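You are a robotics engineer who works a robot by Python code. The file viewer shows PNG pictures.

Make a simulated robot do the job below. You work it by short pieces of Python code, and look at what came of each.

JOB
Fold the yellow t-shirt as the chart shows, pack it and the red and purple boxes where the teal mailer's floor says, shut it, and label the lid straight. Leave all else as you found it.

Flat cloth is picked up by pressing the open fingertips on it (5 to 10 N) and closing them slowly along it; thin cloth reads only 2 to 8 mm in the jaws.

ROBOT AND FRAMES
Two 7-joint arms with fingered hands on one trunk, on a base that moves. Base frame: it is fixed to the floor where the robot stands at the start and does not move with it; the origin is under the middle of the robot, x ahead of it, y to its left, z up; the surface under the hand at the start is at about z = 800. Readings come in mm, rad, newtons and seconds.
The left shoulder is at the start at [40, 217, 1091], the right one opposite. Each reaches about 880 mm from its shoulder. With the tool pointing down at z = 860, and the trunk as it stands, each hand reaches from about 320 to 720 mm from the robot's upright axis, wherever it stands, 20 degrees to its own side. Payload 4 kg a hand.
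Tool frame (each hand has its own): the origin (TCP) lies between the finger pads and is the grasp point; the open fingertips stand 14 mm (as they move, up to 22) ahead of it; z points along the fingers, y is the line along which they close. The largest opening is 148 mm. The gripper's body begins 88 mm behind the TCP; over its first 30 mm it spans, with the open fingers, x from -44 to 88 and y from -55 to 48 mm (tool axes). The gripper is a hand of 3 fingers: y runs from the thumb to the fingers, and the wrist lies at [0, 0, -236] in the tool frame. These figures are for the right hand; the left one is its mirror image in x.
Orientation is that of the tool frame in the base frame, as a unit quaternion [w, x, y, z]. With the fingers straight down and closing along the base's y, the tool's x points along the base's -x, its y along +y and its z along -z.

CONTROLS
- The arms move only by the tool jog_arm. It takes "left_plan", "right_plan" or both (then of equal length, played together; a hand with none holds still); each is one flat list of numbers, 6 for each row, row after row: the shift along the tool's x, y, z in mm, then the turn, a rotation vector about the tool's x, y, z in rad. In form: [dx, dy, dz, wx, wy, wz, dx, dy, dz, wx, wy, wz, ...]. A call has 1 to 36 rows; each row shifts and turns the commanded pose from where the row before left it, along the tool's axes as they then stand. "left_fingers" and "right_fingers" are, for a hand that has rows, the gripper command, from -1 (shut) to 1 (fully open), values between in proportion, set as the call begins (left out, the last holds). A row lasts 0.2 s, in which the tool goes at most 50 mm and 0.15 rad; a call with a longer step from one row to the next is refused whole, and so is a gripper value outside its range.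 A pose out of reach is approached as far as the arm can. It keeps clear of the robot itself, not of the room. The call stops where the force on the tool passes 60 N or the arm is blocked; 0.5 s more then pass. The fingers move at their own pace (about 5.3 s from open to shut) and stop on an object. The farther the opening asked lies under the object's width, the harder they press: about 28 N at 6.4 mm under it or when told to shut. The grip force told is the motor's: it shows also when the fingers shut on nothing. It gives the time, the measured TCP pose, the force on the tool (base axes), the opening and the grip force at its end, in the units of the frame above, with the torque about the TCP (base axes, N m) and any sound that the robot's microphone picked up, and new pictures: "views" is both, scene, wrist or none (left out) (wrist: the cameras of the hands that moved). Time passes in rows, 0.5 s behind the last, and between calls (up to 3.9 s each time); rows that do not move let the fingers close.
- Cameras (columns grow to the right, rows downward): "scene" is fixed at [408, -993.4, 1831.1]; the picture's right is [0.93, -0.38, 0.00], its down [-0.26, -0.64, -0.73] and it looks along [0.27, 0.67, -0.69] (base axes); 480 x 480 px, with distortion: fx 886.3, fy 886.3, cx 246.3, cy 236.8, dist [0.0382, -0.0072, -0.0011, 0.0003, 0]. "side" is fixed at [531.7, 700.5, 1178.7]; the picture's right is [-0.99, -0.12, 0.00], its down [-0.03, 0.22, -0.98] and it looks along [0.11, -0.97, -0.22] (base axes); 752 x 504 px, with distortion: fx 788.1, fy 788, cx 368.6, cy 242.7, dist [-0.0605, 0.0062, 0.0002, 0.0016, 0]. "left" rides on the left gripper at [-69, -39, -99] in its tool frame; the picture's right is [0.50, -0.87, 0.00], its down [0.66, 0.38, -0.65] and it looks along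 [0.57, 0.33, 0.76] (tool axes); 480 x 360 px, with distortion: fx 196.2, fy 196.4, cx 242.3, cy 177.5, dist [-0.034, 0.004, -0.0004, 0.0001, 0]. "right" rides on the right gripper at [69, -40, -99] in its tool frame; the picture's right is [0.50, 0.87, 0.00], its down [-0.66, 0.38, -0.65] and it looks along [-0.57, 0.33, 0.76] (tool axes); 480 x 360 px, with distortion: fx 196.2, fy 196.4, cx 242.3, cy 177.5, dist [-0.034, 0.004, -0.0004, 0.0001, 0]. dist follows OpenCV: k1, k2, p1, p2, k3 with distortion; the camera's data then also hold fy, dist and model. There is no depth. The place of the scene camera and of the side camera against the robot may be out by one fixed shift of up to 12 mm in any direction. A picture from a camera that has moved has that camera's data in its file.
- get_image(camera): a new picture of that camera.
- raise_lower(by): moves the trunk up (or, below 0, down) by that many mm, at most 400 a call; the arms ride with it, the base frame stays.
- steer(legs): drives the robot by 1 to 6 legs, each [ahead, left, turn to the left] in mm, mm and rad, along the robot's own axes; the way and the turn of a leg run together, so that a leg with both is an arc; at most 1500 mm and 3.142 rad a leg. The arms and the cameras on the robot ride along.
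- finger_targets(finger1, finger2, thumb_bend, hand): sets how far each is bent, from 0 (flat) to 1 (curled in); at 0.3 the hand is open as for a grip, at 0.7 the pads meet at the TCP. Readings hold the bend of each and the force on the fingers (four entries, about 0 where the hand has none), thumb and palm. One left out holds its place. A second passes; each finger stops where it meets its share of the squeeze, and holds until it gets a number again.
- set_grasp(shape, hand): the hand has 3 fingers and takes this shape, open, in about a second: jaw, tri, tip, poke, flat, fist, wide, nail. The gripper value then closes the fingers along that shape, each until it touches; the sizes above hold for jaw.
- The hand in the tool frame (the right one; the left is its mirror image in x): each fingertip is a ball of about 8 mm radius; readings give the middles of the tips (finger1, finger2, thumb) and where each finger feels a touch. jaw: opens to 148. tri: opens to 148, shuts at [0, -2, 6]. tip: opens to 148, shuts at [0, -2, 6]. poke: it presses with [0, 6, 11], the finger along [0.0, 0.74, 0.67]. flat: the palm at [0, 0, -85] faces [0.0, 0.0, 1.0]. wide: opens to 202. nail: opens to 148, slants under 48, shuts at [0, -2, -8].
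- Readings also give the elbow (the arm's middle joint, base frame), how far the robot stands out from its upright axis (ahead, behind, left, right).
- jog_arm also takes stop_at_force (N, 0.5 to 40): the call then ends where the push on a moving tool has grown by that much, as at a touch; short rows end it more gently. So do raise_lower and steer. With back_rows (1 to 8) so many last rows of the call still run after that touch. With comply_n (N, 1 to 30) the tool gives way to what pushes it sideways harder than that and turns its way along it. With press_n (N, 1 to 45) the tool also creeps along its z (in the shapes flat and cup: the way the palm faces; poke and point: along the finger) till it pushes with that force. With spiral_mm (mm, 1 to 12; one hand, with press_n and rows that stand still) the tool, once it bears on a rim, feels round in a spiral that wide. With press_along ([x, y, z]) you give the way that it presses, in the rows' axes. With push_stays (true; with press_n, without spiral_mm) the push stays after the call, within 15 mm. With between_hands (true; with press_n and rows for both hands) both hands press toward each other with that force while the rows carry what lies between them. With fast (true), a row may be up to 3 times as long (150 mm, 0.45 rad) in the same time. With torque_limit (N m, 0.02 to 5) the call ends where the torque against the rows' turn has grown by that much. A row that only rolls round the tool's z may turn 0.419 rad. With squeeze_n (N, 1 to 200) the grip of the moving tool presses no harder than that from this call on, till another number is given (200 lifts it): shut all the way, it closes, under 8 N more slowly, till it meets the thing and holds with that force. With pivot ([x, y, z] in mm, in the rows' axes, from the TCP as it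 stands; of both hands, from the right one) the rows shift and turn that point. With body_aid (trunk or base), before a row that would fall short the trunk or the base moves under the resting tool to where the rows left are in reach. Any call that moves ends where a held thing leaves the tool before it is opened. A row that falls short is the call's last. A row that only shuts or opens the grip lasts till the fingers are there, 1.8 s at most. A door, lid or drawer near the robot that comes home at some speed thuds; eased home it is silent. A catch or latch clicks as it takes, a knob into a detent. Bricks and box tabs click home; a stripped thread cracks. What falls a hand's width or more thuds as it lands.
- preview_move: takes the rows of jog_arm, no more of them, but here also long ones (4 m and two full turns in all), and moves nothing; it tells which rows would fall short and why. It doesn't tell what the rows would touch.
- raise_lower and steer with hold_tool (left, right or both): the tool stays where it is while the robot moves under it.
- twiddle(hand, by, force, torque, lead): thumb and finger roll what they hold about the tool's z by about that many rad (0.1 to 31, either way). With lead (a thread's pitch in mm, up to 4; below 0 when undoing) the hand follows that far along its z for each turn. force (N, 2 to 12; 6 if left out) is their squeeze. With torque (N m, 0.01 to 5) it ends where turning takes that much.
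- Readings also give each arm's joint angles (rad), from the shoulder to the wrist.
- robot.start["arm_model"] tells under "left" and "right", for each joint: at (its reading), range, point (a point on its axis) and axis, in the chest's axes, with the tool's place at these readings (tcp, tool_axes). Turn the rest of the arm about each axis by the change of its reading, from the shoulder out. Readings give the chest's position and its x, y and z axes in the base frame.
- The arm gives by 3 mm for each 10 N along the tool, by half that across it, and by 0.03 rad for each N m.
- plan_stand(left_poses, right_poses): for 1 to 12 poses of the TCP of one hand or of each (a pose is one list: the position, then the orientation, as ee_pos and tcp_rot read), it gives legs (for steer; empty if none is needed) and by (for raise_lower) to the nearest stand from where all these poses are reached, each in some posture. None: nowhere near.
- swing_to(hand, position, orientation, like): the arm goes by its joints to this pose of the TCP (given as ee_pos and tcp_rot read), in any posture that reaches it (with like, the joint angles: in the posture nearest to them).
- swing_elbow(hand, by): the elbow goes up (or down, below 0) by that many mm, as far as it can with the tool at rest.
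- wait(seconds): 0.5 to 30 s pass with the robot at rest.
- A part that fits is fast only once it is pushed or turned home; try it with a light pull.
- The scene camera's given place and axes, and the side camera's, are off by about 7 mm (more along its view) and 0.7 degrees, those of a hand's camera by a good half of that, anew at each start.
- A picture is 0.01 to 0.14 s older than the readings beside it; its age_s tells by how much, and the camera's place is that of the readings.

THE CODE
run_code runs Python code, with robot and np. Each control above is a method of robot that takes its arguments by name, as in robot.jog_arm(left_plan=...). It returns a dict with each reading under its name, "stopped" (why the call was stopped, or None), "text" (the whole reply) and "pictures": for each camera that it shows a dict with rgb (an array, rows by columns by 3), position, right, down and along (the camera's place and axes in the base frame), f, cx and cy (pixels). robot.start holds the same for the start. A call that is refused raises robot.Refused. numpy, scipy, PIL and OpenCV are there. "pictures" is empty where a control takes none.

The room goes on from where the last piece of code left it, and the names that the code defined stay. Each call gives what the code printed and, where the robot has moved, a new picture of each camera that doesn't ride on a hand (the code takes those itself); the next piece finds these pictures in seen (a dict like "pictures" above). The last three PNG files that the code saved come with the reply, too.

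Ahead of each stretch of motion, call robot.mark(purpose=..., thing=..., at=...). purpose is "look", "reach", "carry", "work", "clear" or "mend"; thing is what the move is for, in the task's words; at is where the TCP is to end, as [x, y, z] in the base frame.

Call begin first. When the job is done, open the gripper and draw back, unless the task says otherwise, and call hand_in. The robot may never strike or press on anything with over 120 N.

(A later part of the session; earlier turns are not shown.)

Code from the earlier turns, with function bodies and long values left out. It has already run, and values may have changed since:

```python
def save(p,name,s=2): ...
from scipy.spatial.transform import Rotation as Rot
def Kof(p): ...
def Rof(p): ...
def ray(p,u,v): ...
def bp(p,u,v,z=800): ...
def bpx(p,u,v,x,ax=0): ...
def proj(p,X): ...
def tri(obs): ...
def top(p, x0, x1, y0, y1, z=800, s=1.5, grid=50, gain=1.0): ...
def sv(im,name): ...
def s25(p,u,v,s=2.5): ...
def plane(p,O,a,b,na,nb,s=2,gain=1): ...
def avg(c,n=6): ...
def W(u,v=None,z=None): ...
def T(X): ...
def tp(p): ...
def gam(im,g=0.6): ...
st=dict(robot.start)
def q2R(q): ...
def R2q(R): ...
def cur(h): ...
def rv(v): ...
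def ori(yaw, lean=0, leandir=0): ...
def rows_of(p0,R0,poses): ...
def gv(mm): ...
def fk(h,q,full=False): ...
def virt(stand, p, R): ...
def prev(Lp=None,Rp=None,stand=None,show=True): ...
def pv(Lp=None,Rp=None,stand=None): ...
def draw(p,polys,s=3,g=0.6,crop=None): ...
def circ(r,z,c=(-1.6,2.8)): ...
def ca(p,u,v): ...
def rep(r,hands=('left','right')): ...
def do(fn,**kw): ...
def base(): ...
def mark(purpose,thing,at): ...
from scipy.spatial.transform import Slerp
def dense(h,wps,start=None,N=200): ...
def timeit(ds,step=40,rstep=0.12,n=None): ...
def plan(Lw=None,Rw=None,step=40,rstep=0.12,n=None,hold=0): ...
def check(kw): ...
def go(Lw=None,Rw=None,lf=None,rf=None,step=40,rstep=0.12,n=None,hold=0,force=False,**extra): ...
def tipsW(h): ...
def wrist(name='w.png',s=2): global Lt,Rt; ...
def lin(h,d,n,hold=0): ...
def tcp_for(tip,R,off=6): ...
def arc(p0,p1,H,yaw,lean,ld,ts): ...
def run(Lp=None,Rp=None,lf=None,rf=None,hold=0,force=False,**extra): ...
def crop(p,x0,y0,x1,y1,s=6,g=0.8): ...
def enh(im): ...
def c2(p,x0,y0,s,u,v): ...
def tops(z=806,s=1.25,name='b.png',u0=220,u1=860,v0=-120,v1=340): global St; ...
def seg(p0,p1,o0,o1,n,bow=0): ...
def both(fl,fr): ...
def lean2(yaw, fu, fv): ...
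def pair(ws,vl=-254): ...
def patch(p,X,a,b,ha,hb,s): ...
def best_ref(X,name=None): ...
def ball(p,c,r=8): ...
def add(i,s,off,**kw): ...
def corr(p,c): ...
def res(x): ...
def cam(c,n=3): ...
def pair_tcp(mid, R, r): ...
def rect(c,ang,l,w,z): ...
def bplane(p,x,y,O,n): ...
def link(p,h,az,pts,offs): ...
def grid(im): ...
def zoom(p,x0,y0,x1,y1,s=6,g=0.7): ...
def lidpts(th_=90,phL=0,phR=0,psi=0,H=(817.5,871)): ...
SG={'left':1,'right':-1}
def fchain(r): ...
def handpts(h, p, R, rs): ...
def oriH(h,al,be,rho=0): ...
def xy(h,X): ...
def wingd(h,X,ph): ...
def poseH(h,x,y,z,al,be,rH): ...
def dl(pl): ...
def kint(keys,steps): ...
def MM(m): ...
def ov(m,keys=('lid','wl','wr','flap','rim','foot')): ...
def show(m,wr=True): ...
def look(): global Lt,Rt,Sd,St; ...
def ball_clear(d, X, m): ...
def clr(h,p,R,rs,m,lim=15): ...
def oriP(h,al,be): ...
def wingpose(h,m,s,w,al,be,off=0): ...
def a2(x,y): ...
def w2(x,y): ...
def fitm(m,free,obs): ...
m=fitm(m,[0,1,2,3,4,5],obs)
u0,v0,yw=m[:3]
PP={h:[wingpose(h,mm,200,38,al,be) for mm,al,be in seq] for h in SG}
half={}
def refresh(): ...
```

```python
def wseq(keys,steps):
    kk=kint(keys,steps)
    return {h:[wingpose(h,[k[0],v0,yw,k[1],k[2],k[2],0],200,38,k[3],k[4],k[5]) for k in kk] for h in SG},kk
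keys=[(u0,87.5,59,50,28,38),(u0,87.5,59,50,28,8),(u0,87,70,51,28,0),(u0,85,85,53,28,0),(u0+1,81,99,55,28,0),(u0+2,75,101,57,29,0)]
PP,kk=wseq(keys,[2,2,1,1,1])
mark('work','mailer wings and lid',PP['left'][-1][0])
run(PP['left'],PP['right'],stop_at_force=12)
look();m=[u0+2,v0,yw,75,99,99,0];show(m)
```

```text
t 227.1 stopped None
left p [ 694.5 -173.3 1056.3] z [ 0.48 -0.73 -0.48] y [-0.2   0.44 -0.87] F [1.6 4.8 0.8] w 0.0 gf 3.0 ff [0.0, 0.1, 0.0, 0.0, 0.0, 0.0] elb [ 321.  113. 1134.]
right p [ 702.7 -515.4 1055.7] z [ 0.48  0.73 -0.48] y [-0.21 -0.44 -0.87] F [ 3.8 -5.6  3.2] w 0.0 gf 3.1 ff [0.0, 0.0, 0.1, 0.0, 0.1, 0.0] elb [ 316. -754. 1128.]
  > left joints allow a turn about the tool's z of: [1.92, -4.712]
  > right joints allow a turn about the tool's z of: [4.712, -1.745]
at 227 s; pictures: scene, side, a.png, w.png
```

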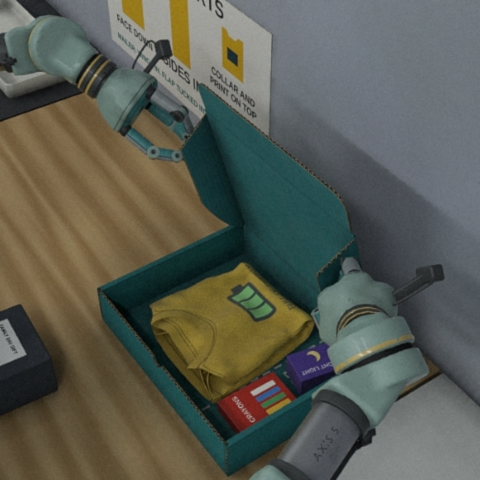

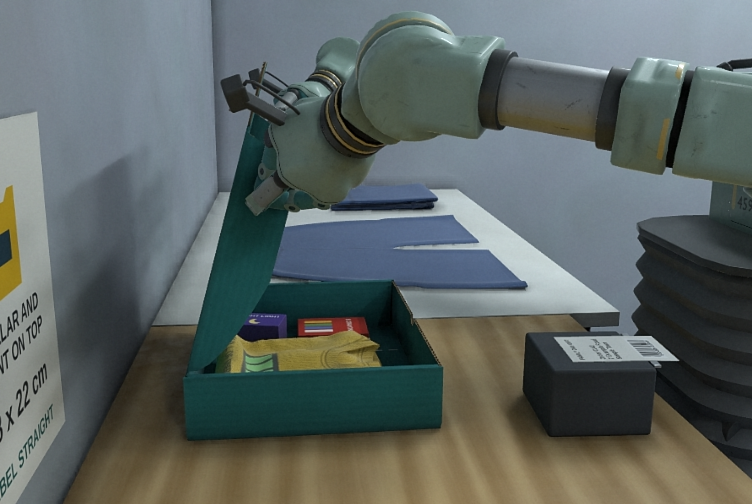

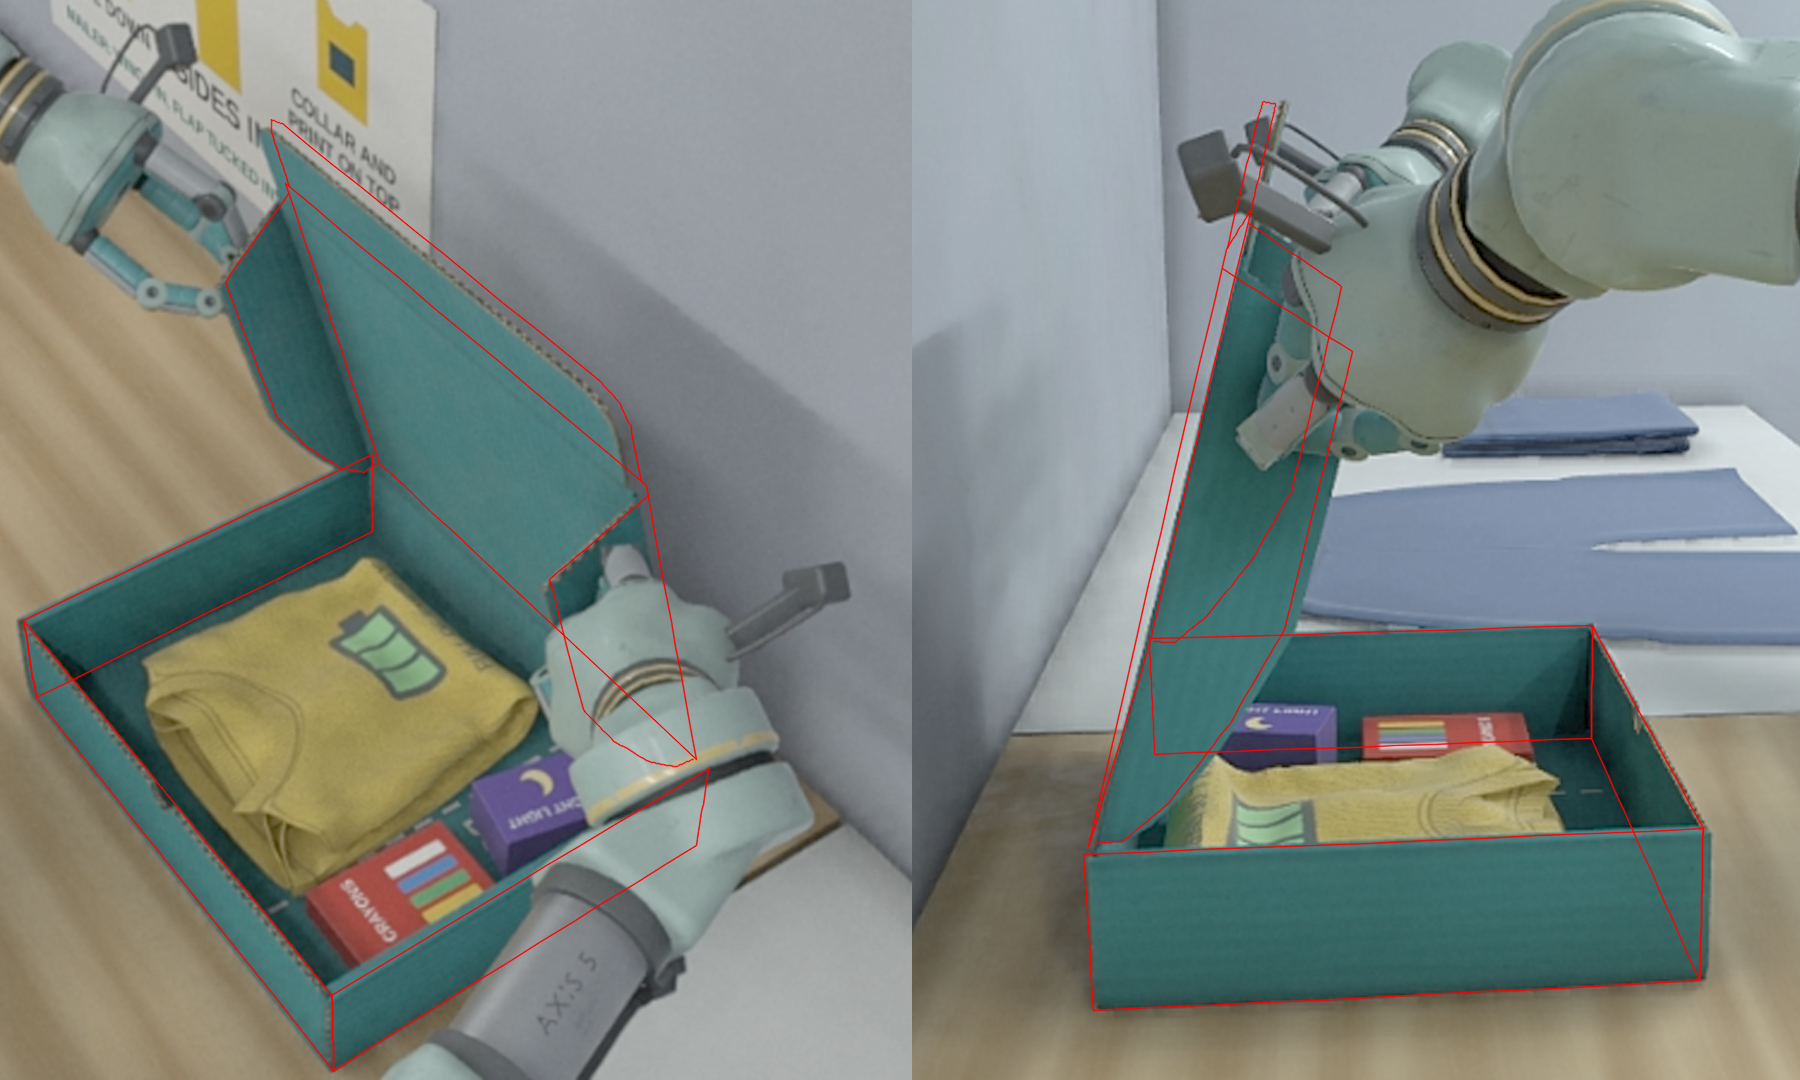

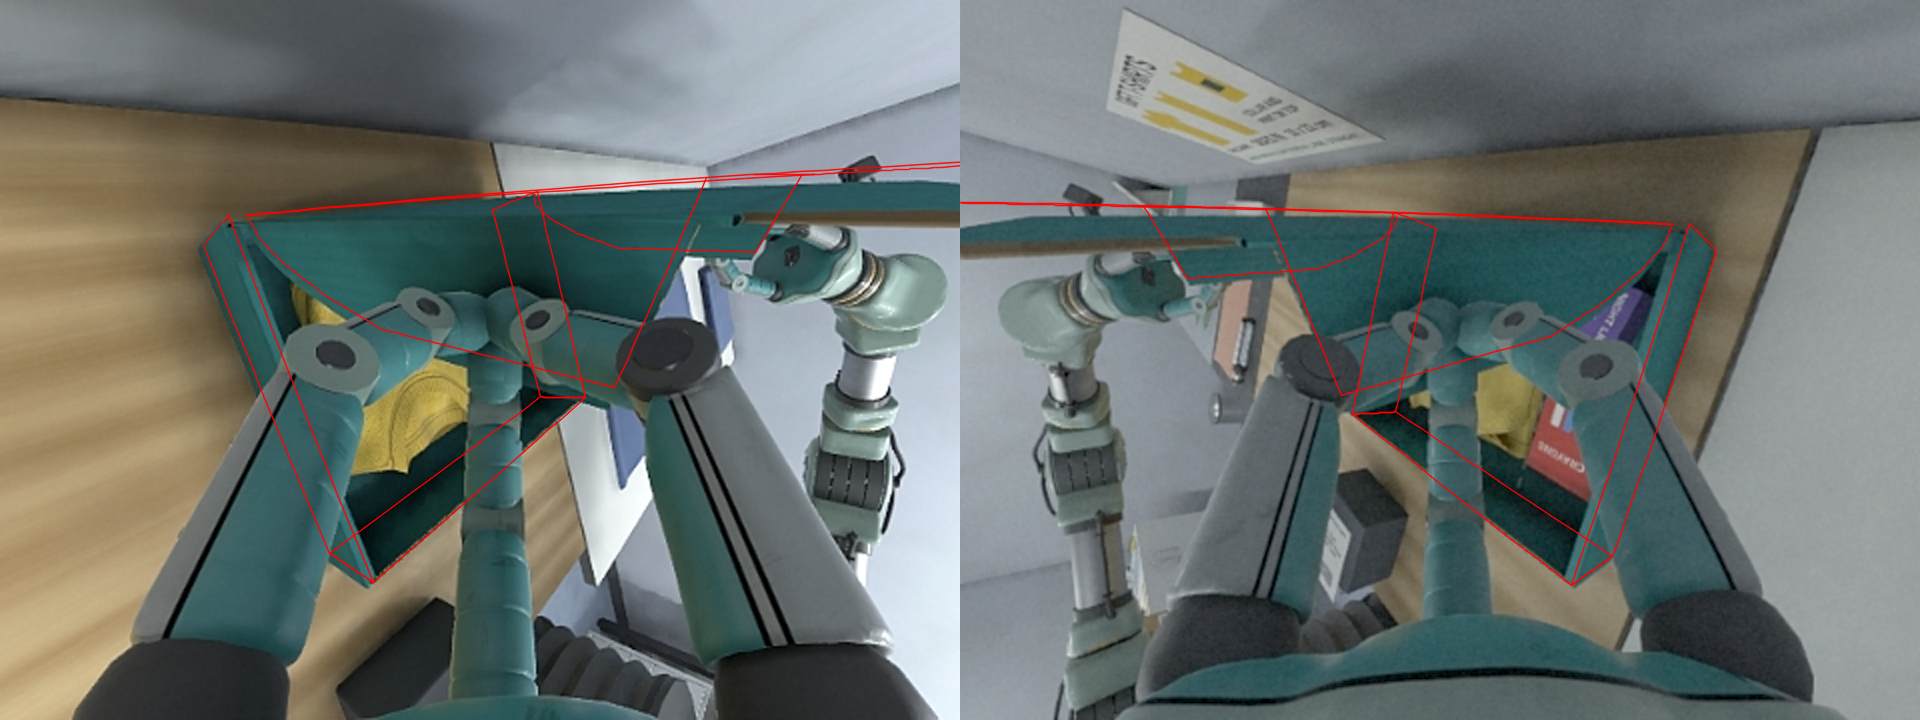

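```python
def wseq(keys,steps,w=33.5):
    kk=kint(keys,steps)
    return {h:[wingpose(h,[k[0],v0,yw,k[1],k[2],k[2],0],199,w,k[3],k[4],k[5]) for k in kk] for h in SG},kk
k0=(786,74,102,57,29,0)
print([ (wingpose(h,[786,v0,yw,74,102,102,0],199,33.5,57,29)[0]-cur(h)[0]).round(1) for h in SG])
keys=[k0,(786.5,62,102,60,30,0),(787,50,101,63,32,0),(788.5,35,98,66,34,0),(790,21,96,66,36,0)]
PP,kk=wseq(keys,[3,3,3,4])
print(clr('left',*PP['left'][-1],(8,8,8),[790,v0,yw,21,96,96,0],25))
mark('work','mailer lid',PP['left'][-1][0])
run(PP['left'],PP['right'],stop_at_force=10)
look();m=[789,v0,yw,21,94,94,0];show(m)
```

```text
[array([-1.9, -0.5, -1.9]), array([-1.6,  0.4, -1.3])]
 f1-wl:10@0 f1-sl:24@0 f2-wl:4@0 f2-sl:24@0 th-lid:3@11 th-wl:-0@0
t 235.9 stopped None
left p [ 587.2 -173.3  911. ] z [ 0.32 -0.74 -0.59] y [-0.35  0.49 -0.8 ] F [0.9 1.5 0.4] w 3.0 gf 3.3 ff [0.0, 0.1, 0.1, 0.0, 0.0, 0.0] elb [ 281.  163. 1085.]
right p [ 598.  -521.3  910.9] z [ 0.33  0.74 -0.59] y [-0.35 -0.48 -0.8 ] F [ 2.6 -1.5  1.8] w 0.0 gf 3.3 ff [0.0, 0.0, 0.0, 0.0, 0.1, 0.0] elb [ 262. -811. 1076.]
  > left joints allow a turn about the tool's z of: [2.094, -4.712]
  > right joints allow a turn about the tool's z of: [4.712, -1.92]
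at 236 s; pictures: scene, side, a.png, w.png
```

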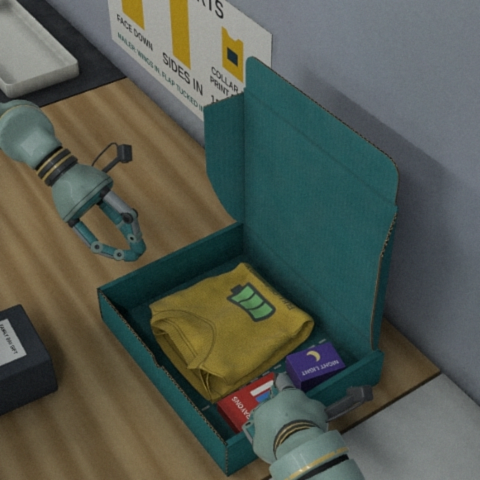

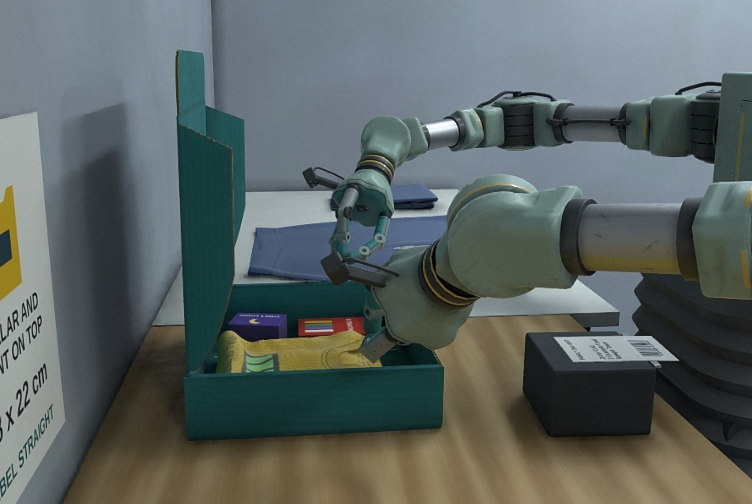

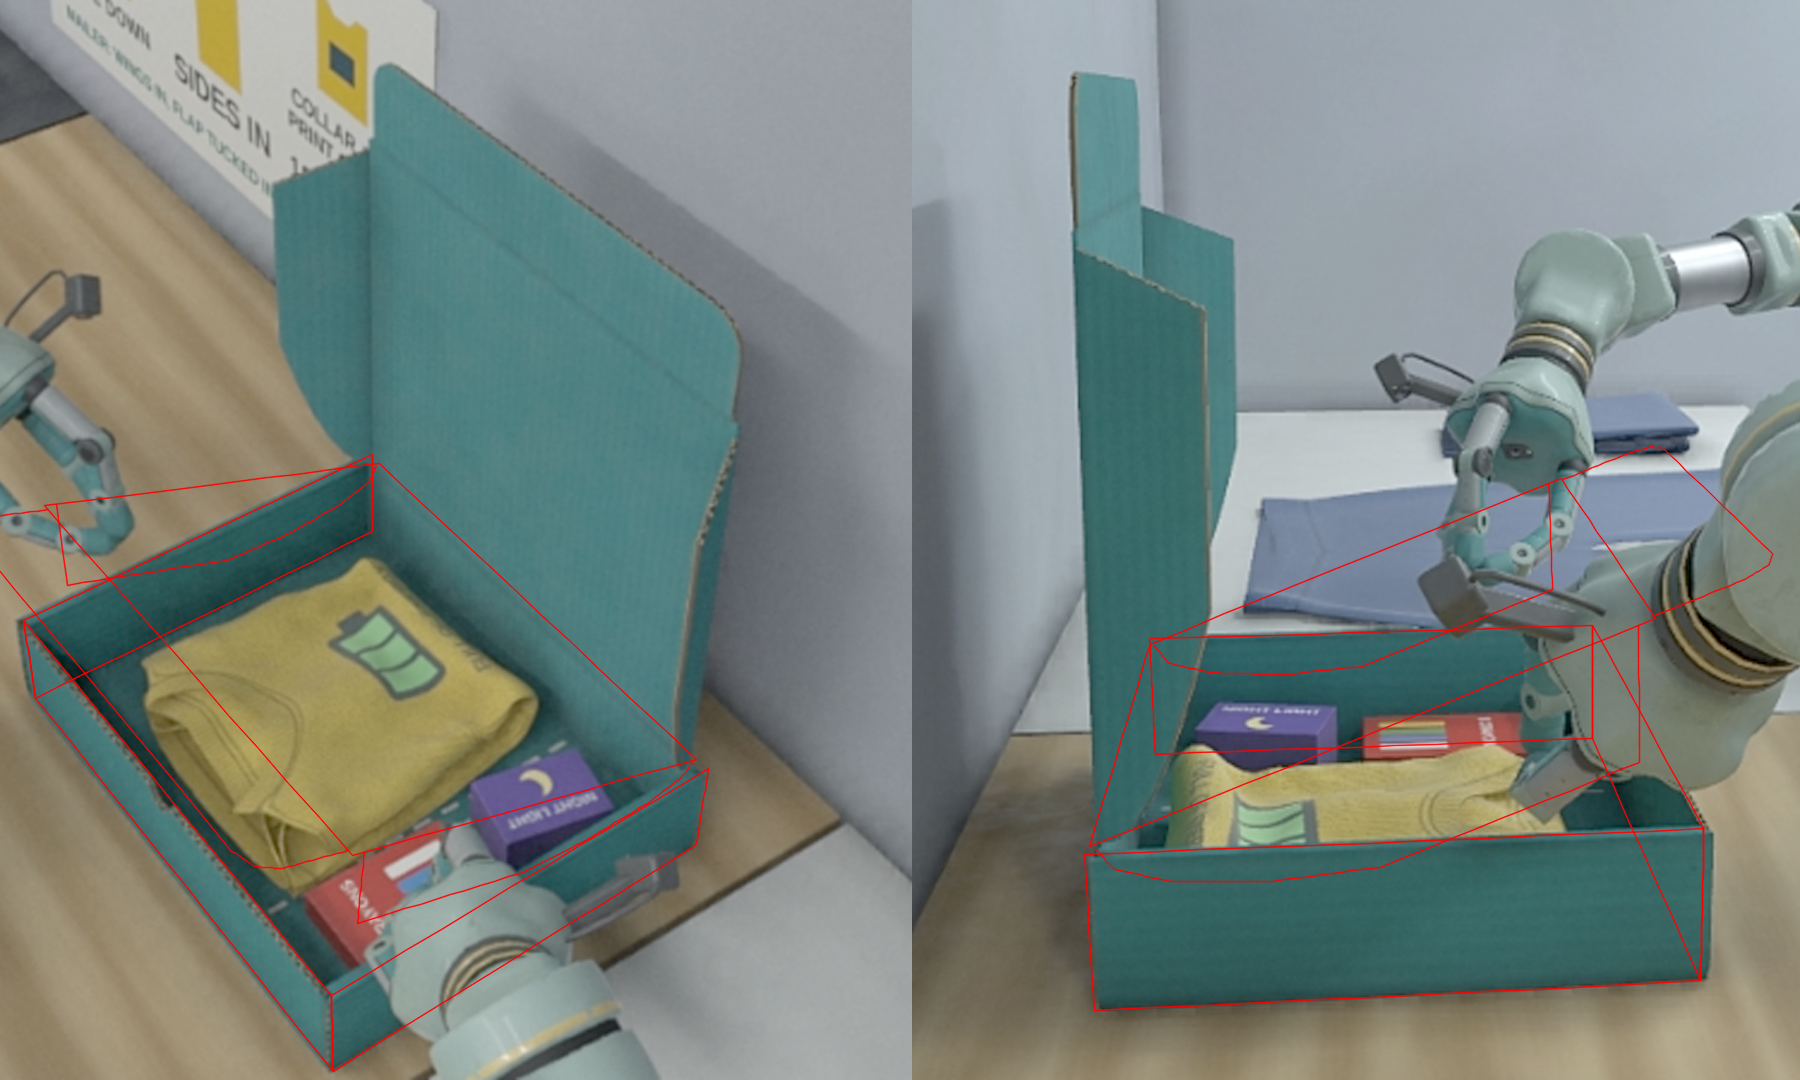

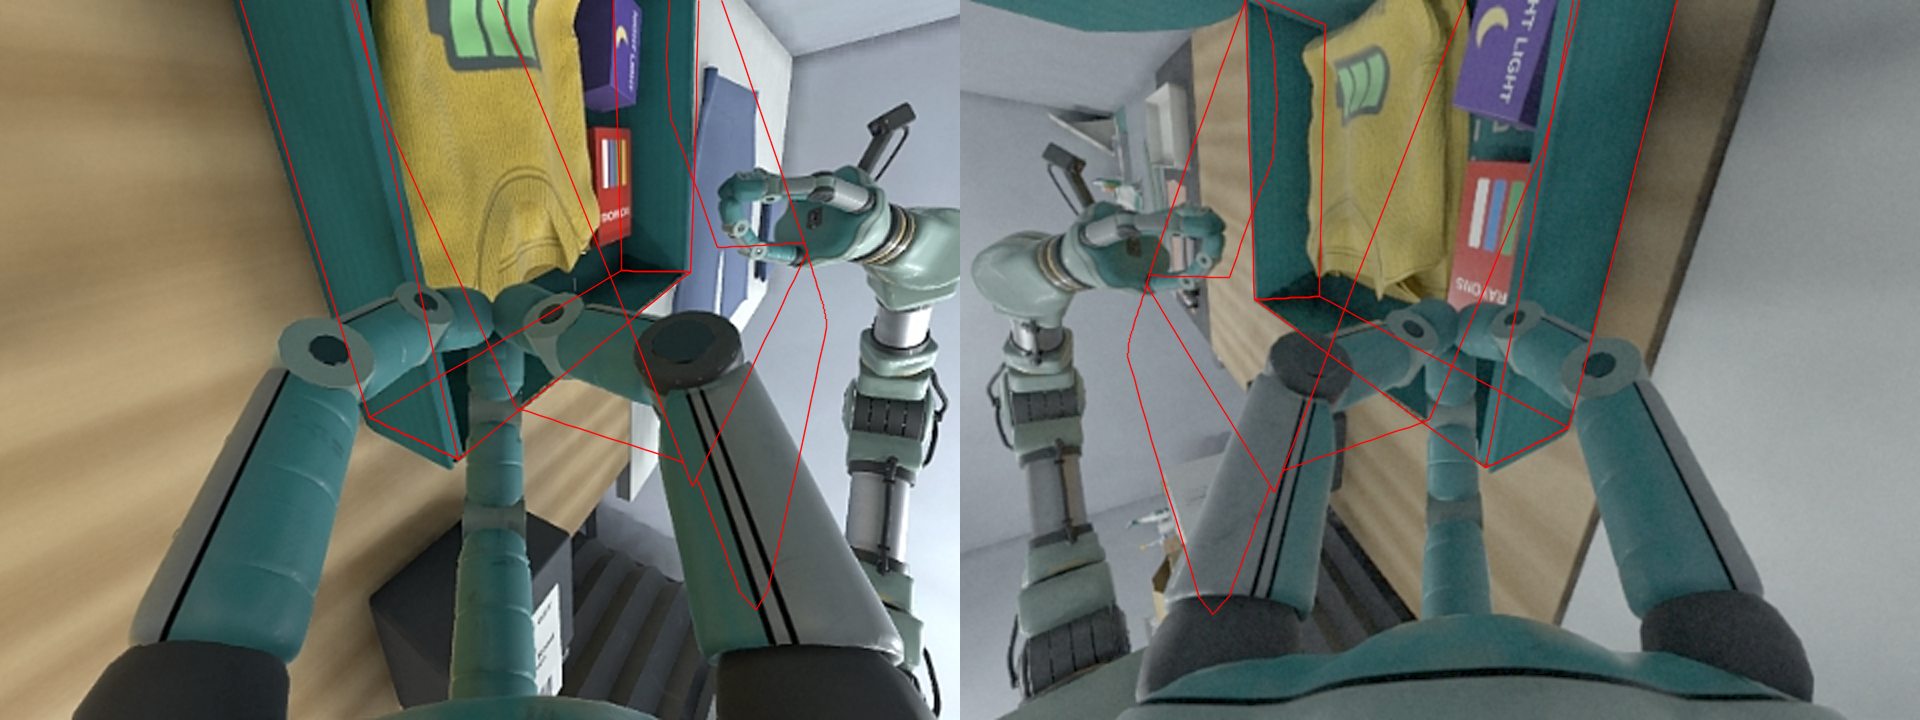

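```python
obs=[(('wl',5),a2(274,183)),(('wr',5),a2(696,540)),(('wl',5),a2(1203,308)),(('wr',5),a2(1234,240)),(('lid',1),a2(1076,231)),(('lid',2),a2(736,425)),(('rim',1),a2(20,621)),(('rim',1),a2(1711,830)),(('rim',1),w2(455,466)),(('rim',2),w2(1485,471)),(('rim',2),w2(689,273)),(('rim',1),w2(1255,301))]
m=fitm([786,v0,yw,89,60,60,0],[0,1,2,3,4,5],obs)
u0,v0,yw=m[:3]
from scipy.optimize import brentq
def lidc(d,X): # lid coords s,v,y
    q=X[...,:3]-d['P'](0,0);return np.stack([q@d['s'],q@d['V'],q@d['n']],-1)
def straddle(h,m,al,be,r=40,sB=178,wB=36,offB=0,offA=0,rho0=None):
    d=MM(m);sg=SG[h];ph=np.radians(m[4] if h=='left' else m[5])
    c=d['P'](sB,sg*(158+wB*np.cos(ph)),wB*np.sin(ph));n=sg*np.sin(ph)*d['V']-np.cos(ph)*d['n'];Bp=c+n*(10.8+offB)
    def pose(rho):
        R=oriH(h,al,be,rho);return Bp-R@np.array([sg*.866*r,.5*r,6]),R
    def gap(rho):
        X=handpts(h,*pose(rho),(r,r,r))[2][:21];L=lidc(d,X);x=sg*L[:,1]-158;y=L[:,2]
        dd=np.where((x<0)&(y>0),-np.minimum(-x,y),np.hypot(np.maximum(x,0),np.minimum(y,0)))
        return (dd-X[:,3]-1.5).min()-offA
    rr=np.arange(-120,60,3.);g=np.array([gap(x) for x in rr]);k=np.where((g[:-1]>0)&(g[1:]<=0))[0]
    if not len(k): return None
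    rho=brentq(gap,rr[k[0]],rr[k[0]+1]);return pose(rho)+(rho,)
for th_,al,be in[(88,55,40),(75,55,38),(60,55,35),(45,55,32),(30,55,32),(22,55,32)]:
    mm=[u0,v0,yw,th_,98,98,60];o=straddle('right',mm,al,be)
    if o is None: print(th_,None);continue
    p,R,rho=o;hp=handpts('right',p,R,(40,40,40));L=[lidc(MM(mm),x[0]) for x in hp[:3]]
    print(th_,round(rho),p.round(),'wristdist',np.linalg.norm(p-236*R[:,2]-[25,-537,1090]).round(),[np.round([l[0],-l[1]-158,l[2]]) for l in L],clr('right',p,R,(40,40,40),mm,10))
```

```text
[786.8, -341.0, 1.6, 89.1, 61.3, 59.6, 0] [-2.5  0.6  0.5  0.9 -0.1  0.4  1.4  1.7 -1.9 -1.1  1.7 -1.3 -0.8 -0.2
 -0.7 -0.6  1.1 -0.8 -0.7 -0.5  0.5  0.7 -1.   0.3]
88 -32 [ 781. -520. 1067.] wristdist 678.0 [array([175.,  48., -18.]), array([178.,   6.,  37.]), array([221.,  -3., -16.])]  f2-wr:-0@0 th-lid:0@12 th-wr:0@12 th-flap:6@15
75 -21 [ 741. -516. 1058.] wristdist 633.0 [array([171.,  41., -22.]), array([178.,   6.,  37.]), array([216., -12., -18.])]  f2-wr:-0@0 th-lid:0@17 th-wr:0@16 th-flap:3@17
60 -4 [ 697. -509. 1038.] wristdist 582.0 [array([169.,  29., -27.]), array([178.,   6.,  37.]), array([213., -23., -15.])]  f2-wr:-0@0 th-lid:0@21 th-wr:2@18 th-flap:0@19
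45 12 [ 658. -504. 1006.] wristdist 536.0 [array([166.,  17., -30.]), array([178.,   6.,  37.]), array([211., -31., -11.])]  f2-wr:-0@0 th-lid:0@0 th-wr:5@21 th-flap:2@21
30 21 [ 633. -500.  965.] wristdist 509.0 [array([156.,   9., -28.]), array([178.,   6.,  37.]), array([205., -37., -11.])]  f2-wr:0@0 th-lid:-0@0
22 25 [ 625. -498.  941.] wristdist 501.0 [array([150.,   5., -26.]), array([178.,   6.,  37.]), array([201., -39., -11.])]  f2-wr:0@0 th-lid:0@0
at 236 s; pictures: none, as the robot has not moved
```

```python
def flaptip(m,w,v,off=0):
    d=MM(m);ps=np.radians(m[6]);return d['P'](261+w*np.cos(ps)+(11+off)*np.sin(ps),v,w*np.sin(ps)-(11+off)*np.cos(ps))
RF=oriH('right',30,30,-42);rT=70
def thumbpose(tip,R=RF,r=rT): return np.array(tip,float)-R@np.array([0,-r,6.]),R
d=MM(m);vF=-12
C0=d['P'](261,vF);Y=-d['U'];Z=np.array([0,0,1.])
ft=lambda y,z:thumbpose(C0+Y*y+Z*z)
fk_=[(45,88),(-10,84),(-16,70),(-15,60),(4,57),(29,48),(45,35),(53,21),(54,5),(50,-10),(42,-23),(36,-29)]
FP=[ft(*k) for k in fk_]
print('thumb dir',(-RF[:,1]).round(2))
for k,(p,R),(th_,ps) in zip(fk_,FP,[(89,0)]*4+[(87,10),(86,30),(86,50),(86.5,70),(87.3,90),(88,110),(89,128),(89.5,136)]):
    print(k,p.round(),clr('right',p,R,(70,70,70),[u0,v0,yw,th_,60,60,ps],25))
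pR_,RR_=cur('right');pL_,RL_=cur('left')
sl=Slerp([0,1],Rot.from_matrix([RR_,RF]))
wayR=[(np.array([590,-520,975.]),sl(0.15).as_matrix()),(np.array([620,-440,1090.]),sl(0.7).as_matrix()),FP[0]]
pv(None,wayR+FP[1:])
for h in SG:
  for th_,ph,al,be in[(89,60,40,32),(88,80,41,32),(85,98,44,33),(78,100,51,34),(70,100,55,34),(55,100,55,33),(40,98,55,32),(24,96,55,32)]:
    mm=[u0,v0,yw,th_,ph,ph,65];o=straddle(h,mm,al,be,sB=160,wB=28)
    if o is None: print(th_,None);continue
    p,R,rho=o;hp=handpts(h,p,R,(40,40,40));L=[lidc(MM(mm),x[0]) for x in hp[:3]]
    print(th_,ph,round(rho),p.round(),'wd',np.linalg.norm(p-236*R[:,2]-[25,-319+217*SG[h],1090]).round(),[np.round([l[0],SG[h]*l[1]-158,l[2]]).tolist() for l in L],clr(h,p,R,(40,40,40),mm,10))
```

```text
thumb dir [0.53 0.06 0.85]
(45, 88) [ 697. -361. 1164.] 
(-10, 84) [ 752. -360. 1160.]  f1-lid:12@0 f1-flap:17@0 th-flap:16@0
(-16, 70) [ 758. -360. 1146.]  f1-lid:6@0 f1-flap:23@1 th-flap:8@4
(-15, 60) [ 757. -360. 1136.]  f1-lid:7@0 th-flap:-1@6
(4, 57) [ 738. -360. 1133.]  f1-lid:19@0 th-flap:-1@7
(29, 48) [ 713. -361. 1124.]  th-flap:-1@7
(45, 35) [ 697. -361. 1111.]  th-flap:-0@6
(53, 21) [ 689. -362. 1097.]  th-flap:-2@0
(54, 5) [ 688. -362. 1081.]  th-flap:-3@0
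(50, -10) [ 692. -362. 1066.]  th-flap:-3@0
(42, -23) [ 700. -361. 1053.]  th-flap:-3@0
(36, -29) [ 706. -361. 1047.]  th-flap:-3@0
['every row is in reach']
89 60 -7 [ 785. -150. 1062.] wd 619.0 [[182.0, 61.0, -35.0], [160.0, 23.0, 19.0], [218.0, 5.0, -15.0]]  f2-wl:-2@13 th-lid:-0@8 th-wl:-1@15
88 80 -15 [ 777. -154. 1058.] wd 613.0 [[174.0, 58.0, -27.0], [160.0, 15.0, 26.0], [216.0, 4.0, -14.0]]  f2-wl:-0@0 th-lid:0@8 th-wl:0@8
85 98 -21 [ 767. -161. 1053.] wd 612.0 [[164.0, 51.0, -24.0], [160.0, 7.0, 29.0], [210.0, -1.0, -18.0]]  f2-wl:-0@0 th-lid:-0@11 th-wl:0@11
78 100 -18 [ 750. -168. 1047.] wd 614.0 [[159.0, 41.0, -30.0], [160.0, 6.0, 29.0], [205.0, -10.0, -21.0]]  f2-wl:-0@0 th-lid:-0@16 th-wl:0@16 th-flap:7@20
70 100 -11 [ 728. -174. 1040.] wd 603.0 [[157.0, 31.0, -35.0], [160.0, 6.0, 29.0], [202.0, -19.0, -20.0]]  f2-wl:-0@0 th-lid:-0@20 th-wl:0@20 th-flap:5@20
55 100 7 [ 688. -184. 1020.] wd 558.0 [[155.0, 17.0, -39.0], [160.0, 6.0, 29.0], [200.0, -30.0, -15.0]]  f2-wl:0@0 th-lid:-1@22 th-wl:-1@22 th-flap:2@22
40 98 22 [ 655. -190.  989.] wd 521.0 [[150.0, 6.0, -39.0], [160.0, 7.0, 29.0], [197.0, -36.0, -11.0]]  f2-wl:0@0 th-lid:0@0 th-wl:5@22 th-flap:7@22
24 96 32 [ 632. -194.  947.] wd 498.0 [[140.0, -2.0, -37.0], [160.0, 8.0, 29.0], [193.0, -38.0, -11.0]]  f2-wl:0@0 th-lid:-0@0
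89 60 -6 [ 794. -533. 1062.] wd 636.0 [[183.0, 63.0, -33.0], [160.0, 23.0, 19.0], [218.0, 6.0, -15.0]]  f2-wr:-4@14 th-lid:-0@9 th-wr:-2@15
88 80 -13 [ 786. -529. 1058.] wd 630.0 [[175.0, 60.0, -25.0], [160.0, 15.0, 26.0], [216.0, 5.0, -14.0]]  f2-wr:-0@0 th-lid:0@8 th-wr:0@8
85 98 -20 [ 776. -523. 1053.] wd 628.0 [[165.0, 53.0, -22.0], [160.0, 7.0, 29.0], [211.0, 1.0, -18.0]]  f2-wr:-0@0 th-lid:0@11 th-wr:0@11
78 100 -18 [ 759. -517. 1048.] wd 631.0 [[160.0, 44.0, -29.0], [160.0, 6.0, 29.0], [205.0, -9.0, -21.0]]  f2-wr:-0@0 th-lid:0@16 th-wr:0@16 th-flap:7@20
70 100 -11 [ 737. -512. 1040.] wd 621.0 [[157.0, 35.0, -34.0], [160.0, 6.0, 29.0], [202.0, -17.0, -21.0]]  f2-wr:-0@0 th-lid:-0@20 th-wr:0@20 th-flap:5@20
55 100 8 [ 697. -504. 1020.] wd 576.0 [[156.0, 20.0, -38.0], [160.0, 6.0, 29.0], [199.0, -30.0, -16.0]]  f2-wr:-0@0 th-lid:-2@22 th-wr:-2@22 th-flap:1@22
40 98 23 [ 663. -499.  989.] wd 539.0 [[151.0, 8.0, -40.0], [160.0, 7.0, 29.0], [196.0, -37.0, -11.0]]  f2-wr:0@0 th-lid:-0@0 th-wr:3@23 th-flap:5@23
24 96 33 [ 641. -497.  947.] wd 517.0 [[141.0, -0.0, -37.0], [160.0, 8.0, 29.0], [191.0, -40.0, -11.0]]  f2-wr:0@0 th-lid:-0@0
at 236 s; pictures: scene, side
```

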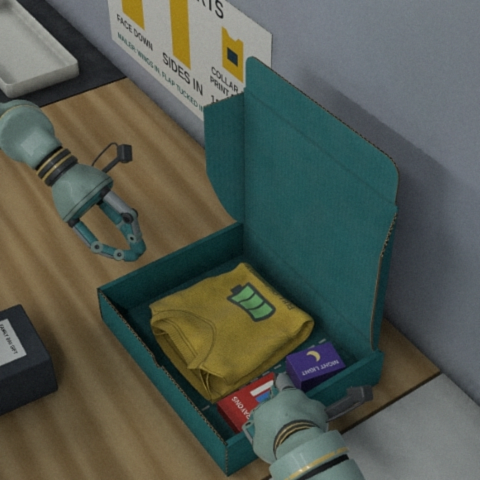

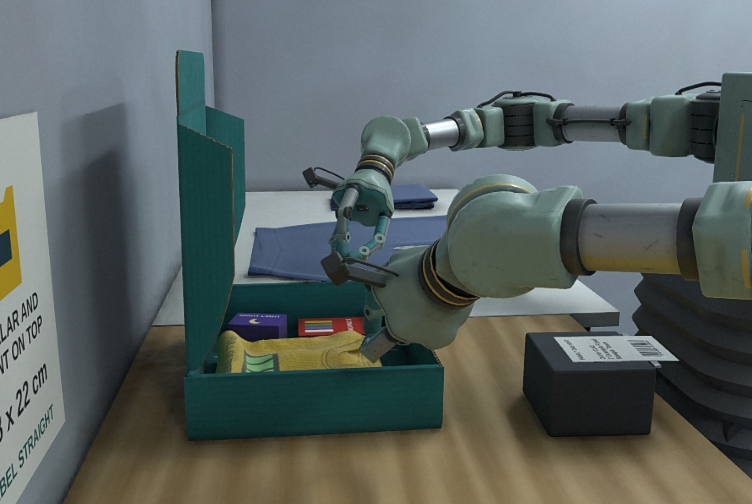

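```python
sL=straddle('left',[u0,v0,yw,89,60,60,65],40,32,sB=160,wB=28)
standL=(sL[0]+[-22,55,0],sL[1])
slL=Slerp([0,1],Rot.from_matrix([RL_,sL[1]]))
wayL=[(np.array([605,-150,960.]),slL(0.2).as_matrix()),(np.array([680,-100,1030.]),slL(0.7).as_matrix()),standL]
(tl,tr)=timeit([dense('left',wayL),dense('right',wayR)],30,0.1)
print(len(tl),[clr('left',p,R,(40,40,40),m,20) for p,R in tl[3:]],[clr('right',p,R,(70,70,70),m,20) for p,R in tr[3:]],tr[2][0].round())
mark('mend','mailer flap',FP[0][0])
run(tl[:3],tr[:3])
run(tl[3:],tr[3:],lf=64,rf=124,hold=2)
print(st['left_fingertips'],st['right_fingertips'],st['right_joint angles'])
look();show(m)
```

```text
14 ['', '', '', '', '', '', '', '', '', '', ''] ['', '', '', '', '', '', '', '', '', '', ''] [ 590. -520.  970.]
t 237.1 stopped None
left p [ 603.5 -152.   956.2] z [ 0.39 -0.71 -0.59] y [-0.3   0.51 -0.81] F [1.2 1.1 0.1] w 3.0 gf 3.0 ff [0.0, 0.0, 0.0, 0.0, 0.0, 0.1] elb [ 274.  170. 1109.]
right p [ 589.9 -520.4  970.1] z [ 0.4   0.71 -0.57] y [-0.39 -0.44 -0.81] F [ 2.5 -2.1  1.8] w 0.0 gf 2.8 ff [0.0, 0.0, 0.0, 0.1, 0.1, 0.0] elb [ 247. -824. 1110.]
  > left joints allow a turn about the tool's z of: [2.094, -4.538]
  > right joints allow a turn about the tool's z of: [4.538, -2.269]
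t 240.7 stopped None
left p [ 762.1  -94.5 1062.7] z [ 0.65 -0.55 -0.53] y [-0.12  0.61 -0.78] F [ 0.1  1.2 -0.2] w 64.6 gf 0.0 ff [0.0, 0.0, 0.0, 0.0, 0.0, 0.0] elb [ 332.   92. 1150.]
right p [ 696.4 -361.1 1165. ] z [ 0.75  0.44 -0.5 ] y [-0.53 -0.07 -0.85] F [ 1.  -2.8  3.6] w 124.5 gf 0.1 ff [0.1, 0.1, 0.1, 0.0, 0.0, 0.0] elb [ 324. -667. 1255.]
  > left_mean force: [-0.31, 1.7, 0.18]
  > right_mean force: [1.74, -2.67, 3.69]
  > left joints allow a turn about the tool's z of: [1.745, -4.712]
  > right joints allow a turn about the tool's z of: [2.967, -3.665]
[[-35.4, 19.6, 5.6], [35.5, 20.7, 5.8], [0.5, -39.9, 5.2]] [[60.7, 34.8, 6.6], [-60.2, 34.9, 5.8], [-0.8, -70.0, 5.6]] [2.098, 0.461, -1.822, 1.421, -1.862, 0.812, 0.632]
at 241 s; pictures: scene, side, a.png, w.png
```

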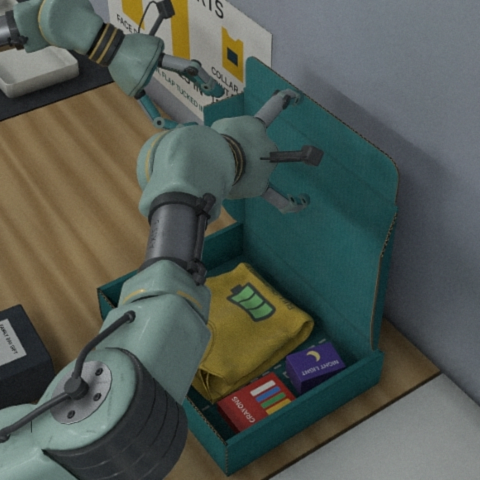

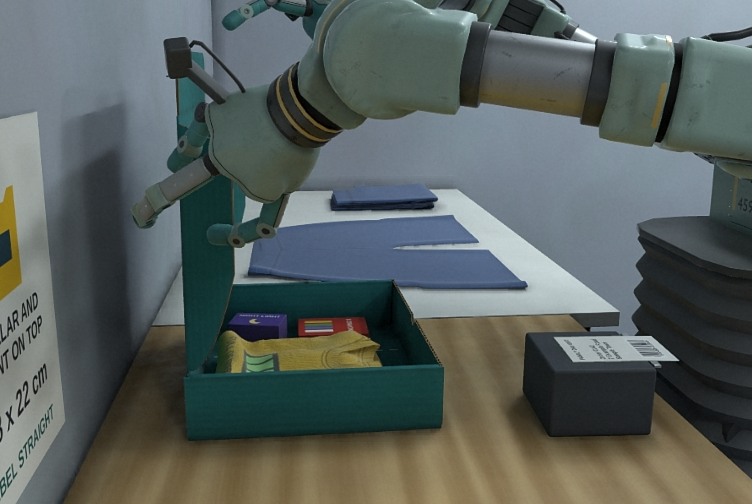

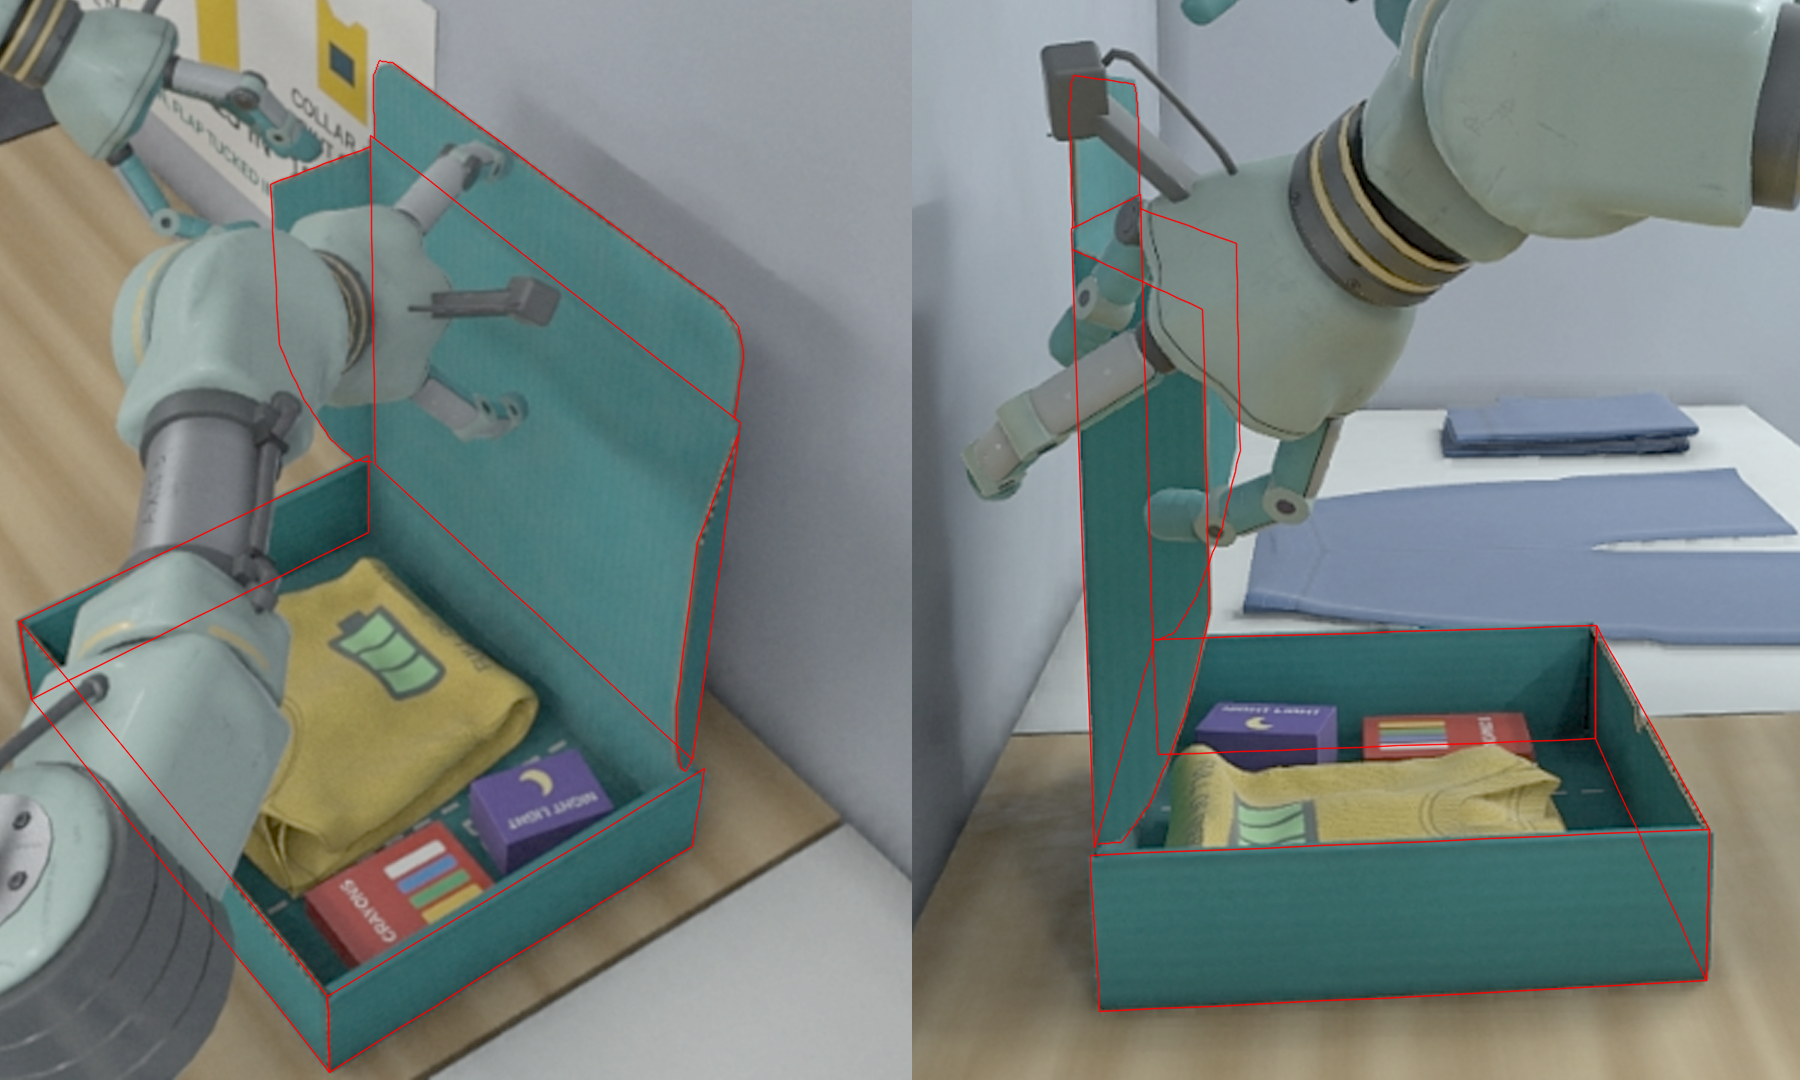

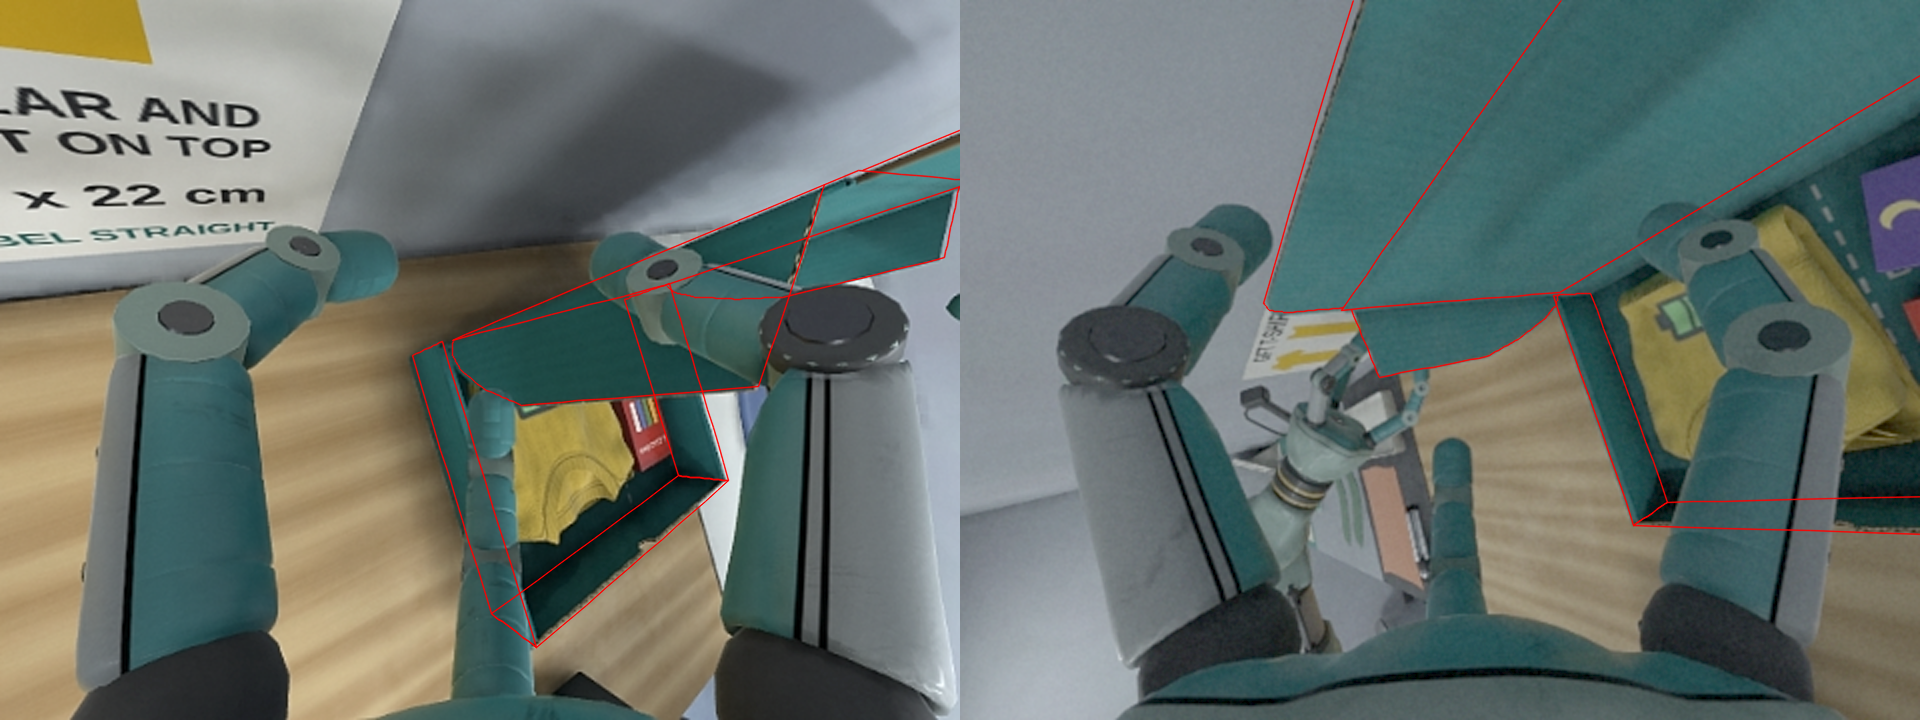

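```python
kk=kint(fk_[:7],[3,1,1,2,2,2])
mark('work','mailer flap',FP[6][0])
run(None,[ft(*k) for k in kk],stop_at_force=12,hold=0)
print(st['right_fingertips'])
look();m=[u0,v0,yw,86,61,60,50];show(m)
```

```text
t 247.2 stopped None
left p [ 761.3  -94.4 1063.2] z [ 0.65 -0.55 -0.53] y [-0.12  0.61 -0.78] F [0.3 2.1 0.5] w 64.6 gf 0.0 ff [0.0, 0.1, 0.0, 0.0, 0.0, 0.0] elb [ 333.   91. 1150.]
right p [ 694.7 -361.4 1118.5] z [ 0.76  0.43 -0.49] y [-0.51 -0.06 -0.86] F [-0.1 -3.  14.5] w 125.8 gf 0.1 ff [0.1, 0.1, 0.0, 0.0, 9.7, 0.0] elb [ 330. -677. 1233.]
  > right_touch: [-, -, [1.3, -67.9, -14.4]]
  > right joints allow a turn about the tool's z of: [2.967, -4.014]
[[60.7, 34.8, 6.6], [-60.2, 34.9, 5.8], [0.3, -72.8, 4.7]]
at 247 s; pictures: scene, side, a.png, w.png
```

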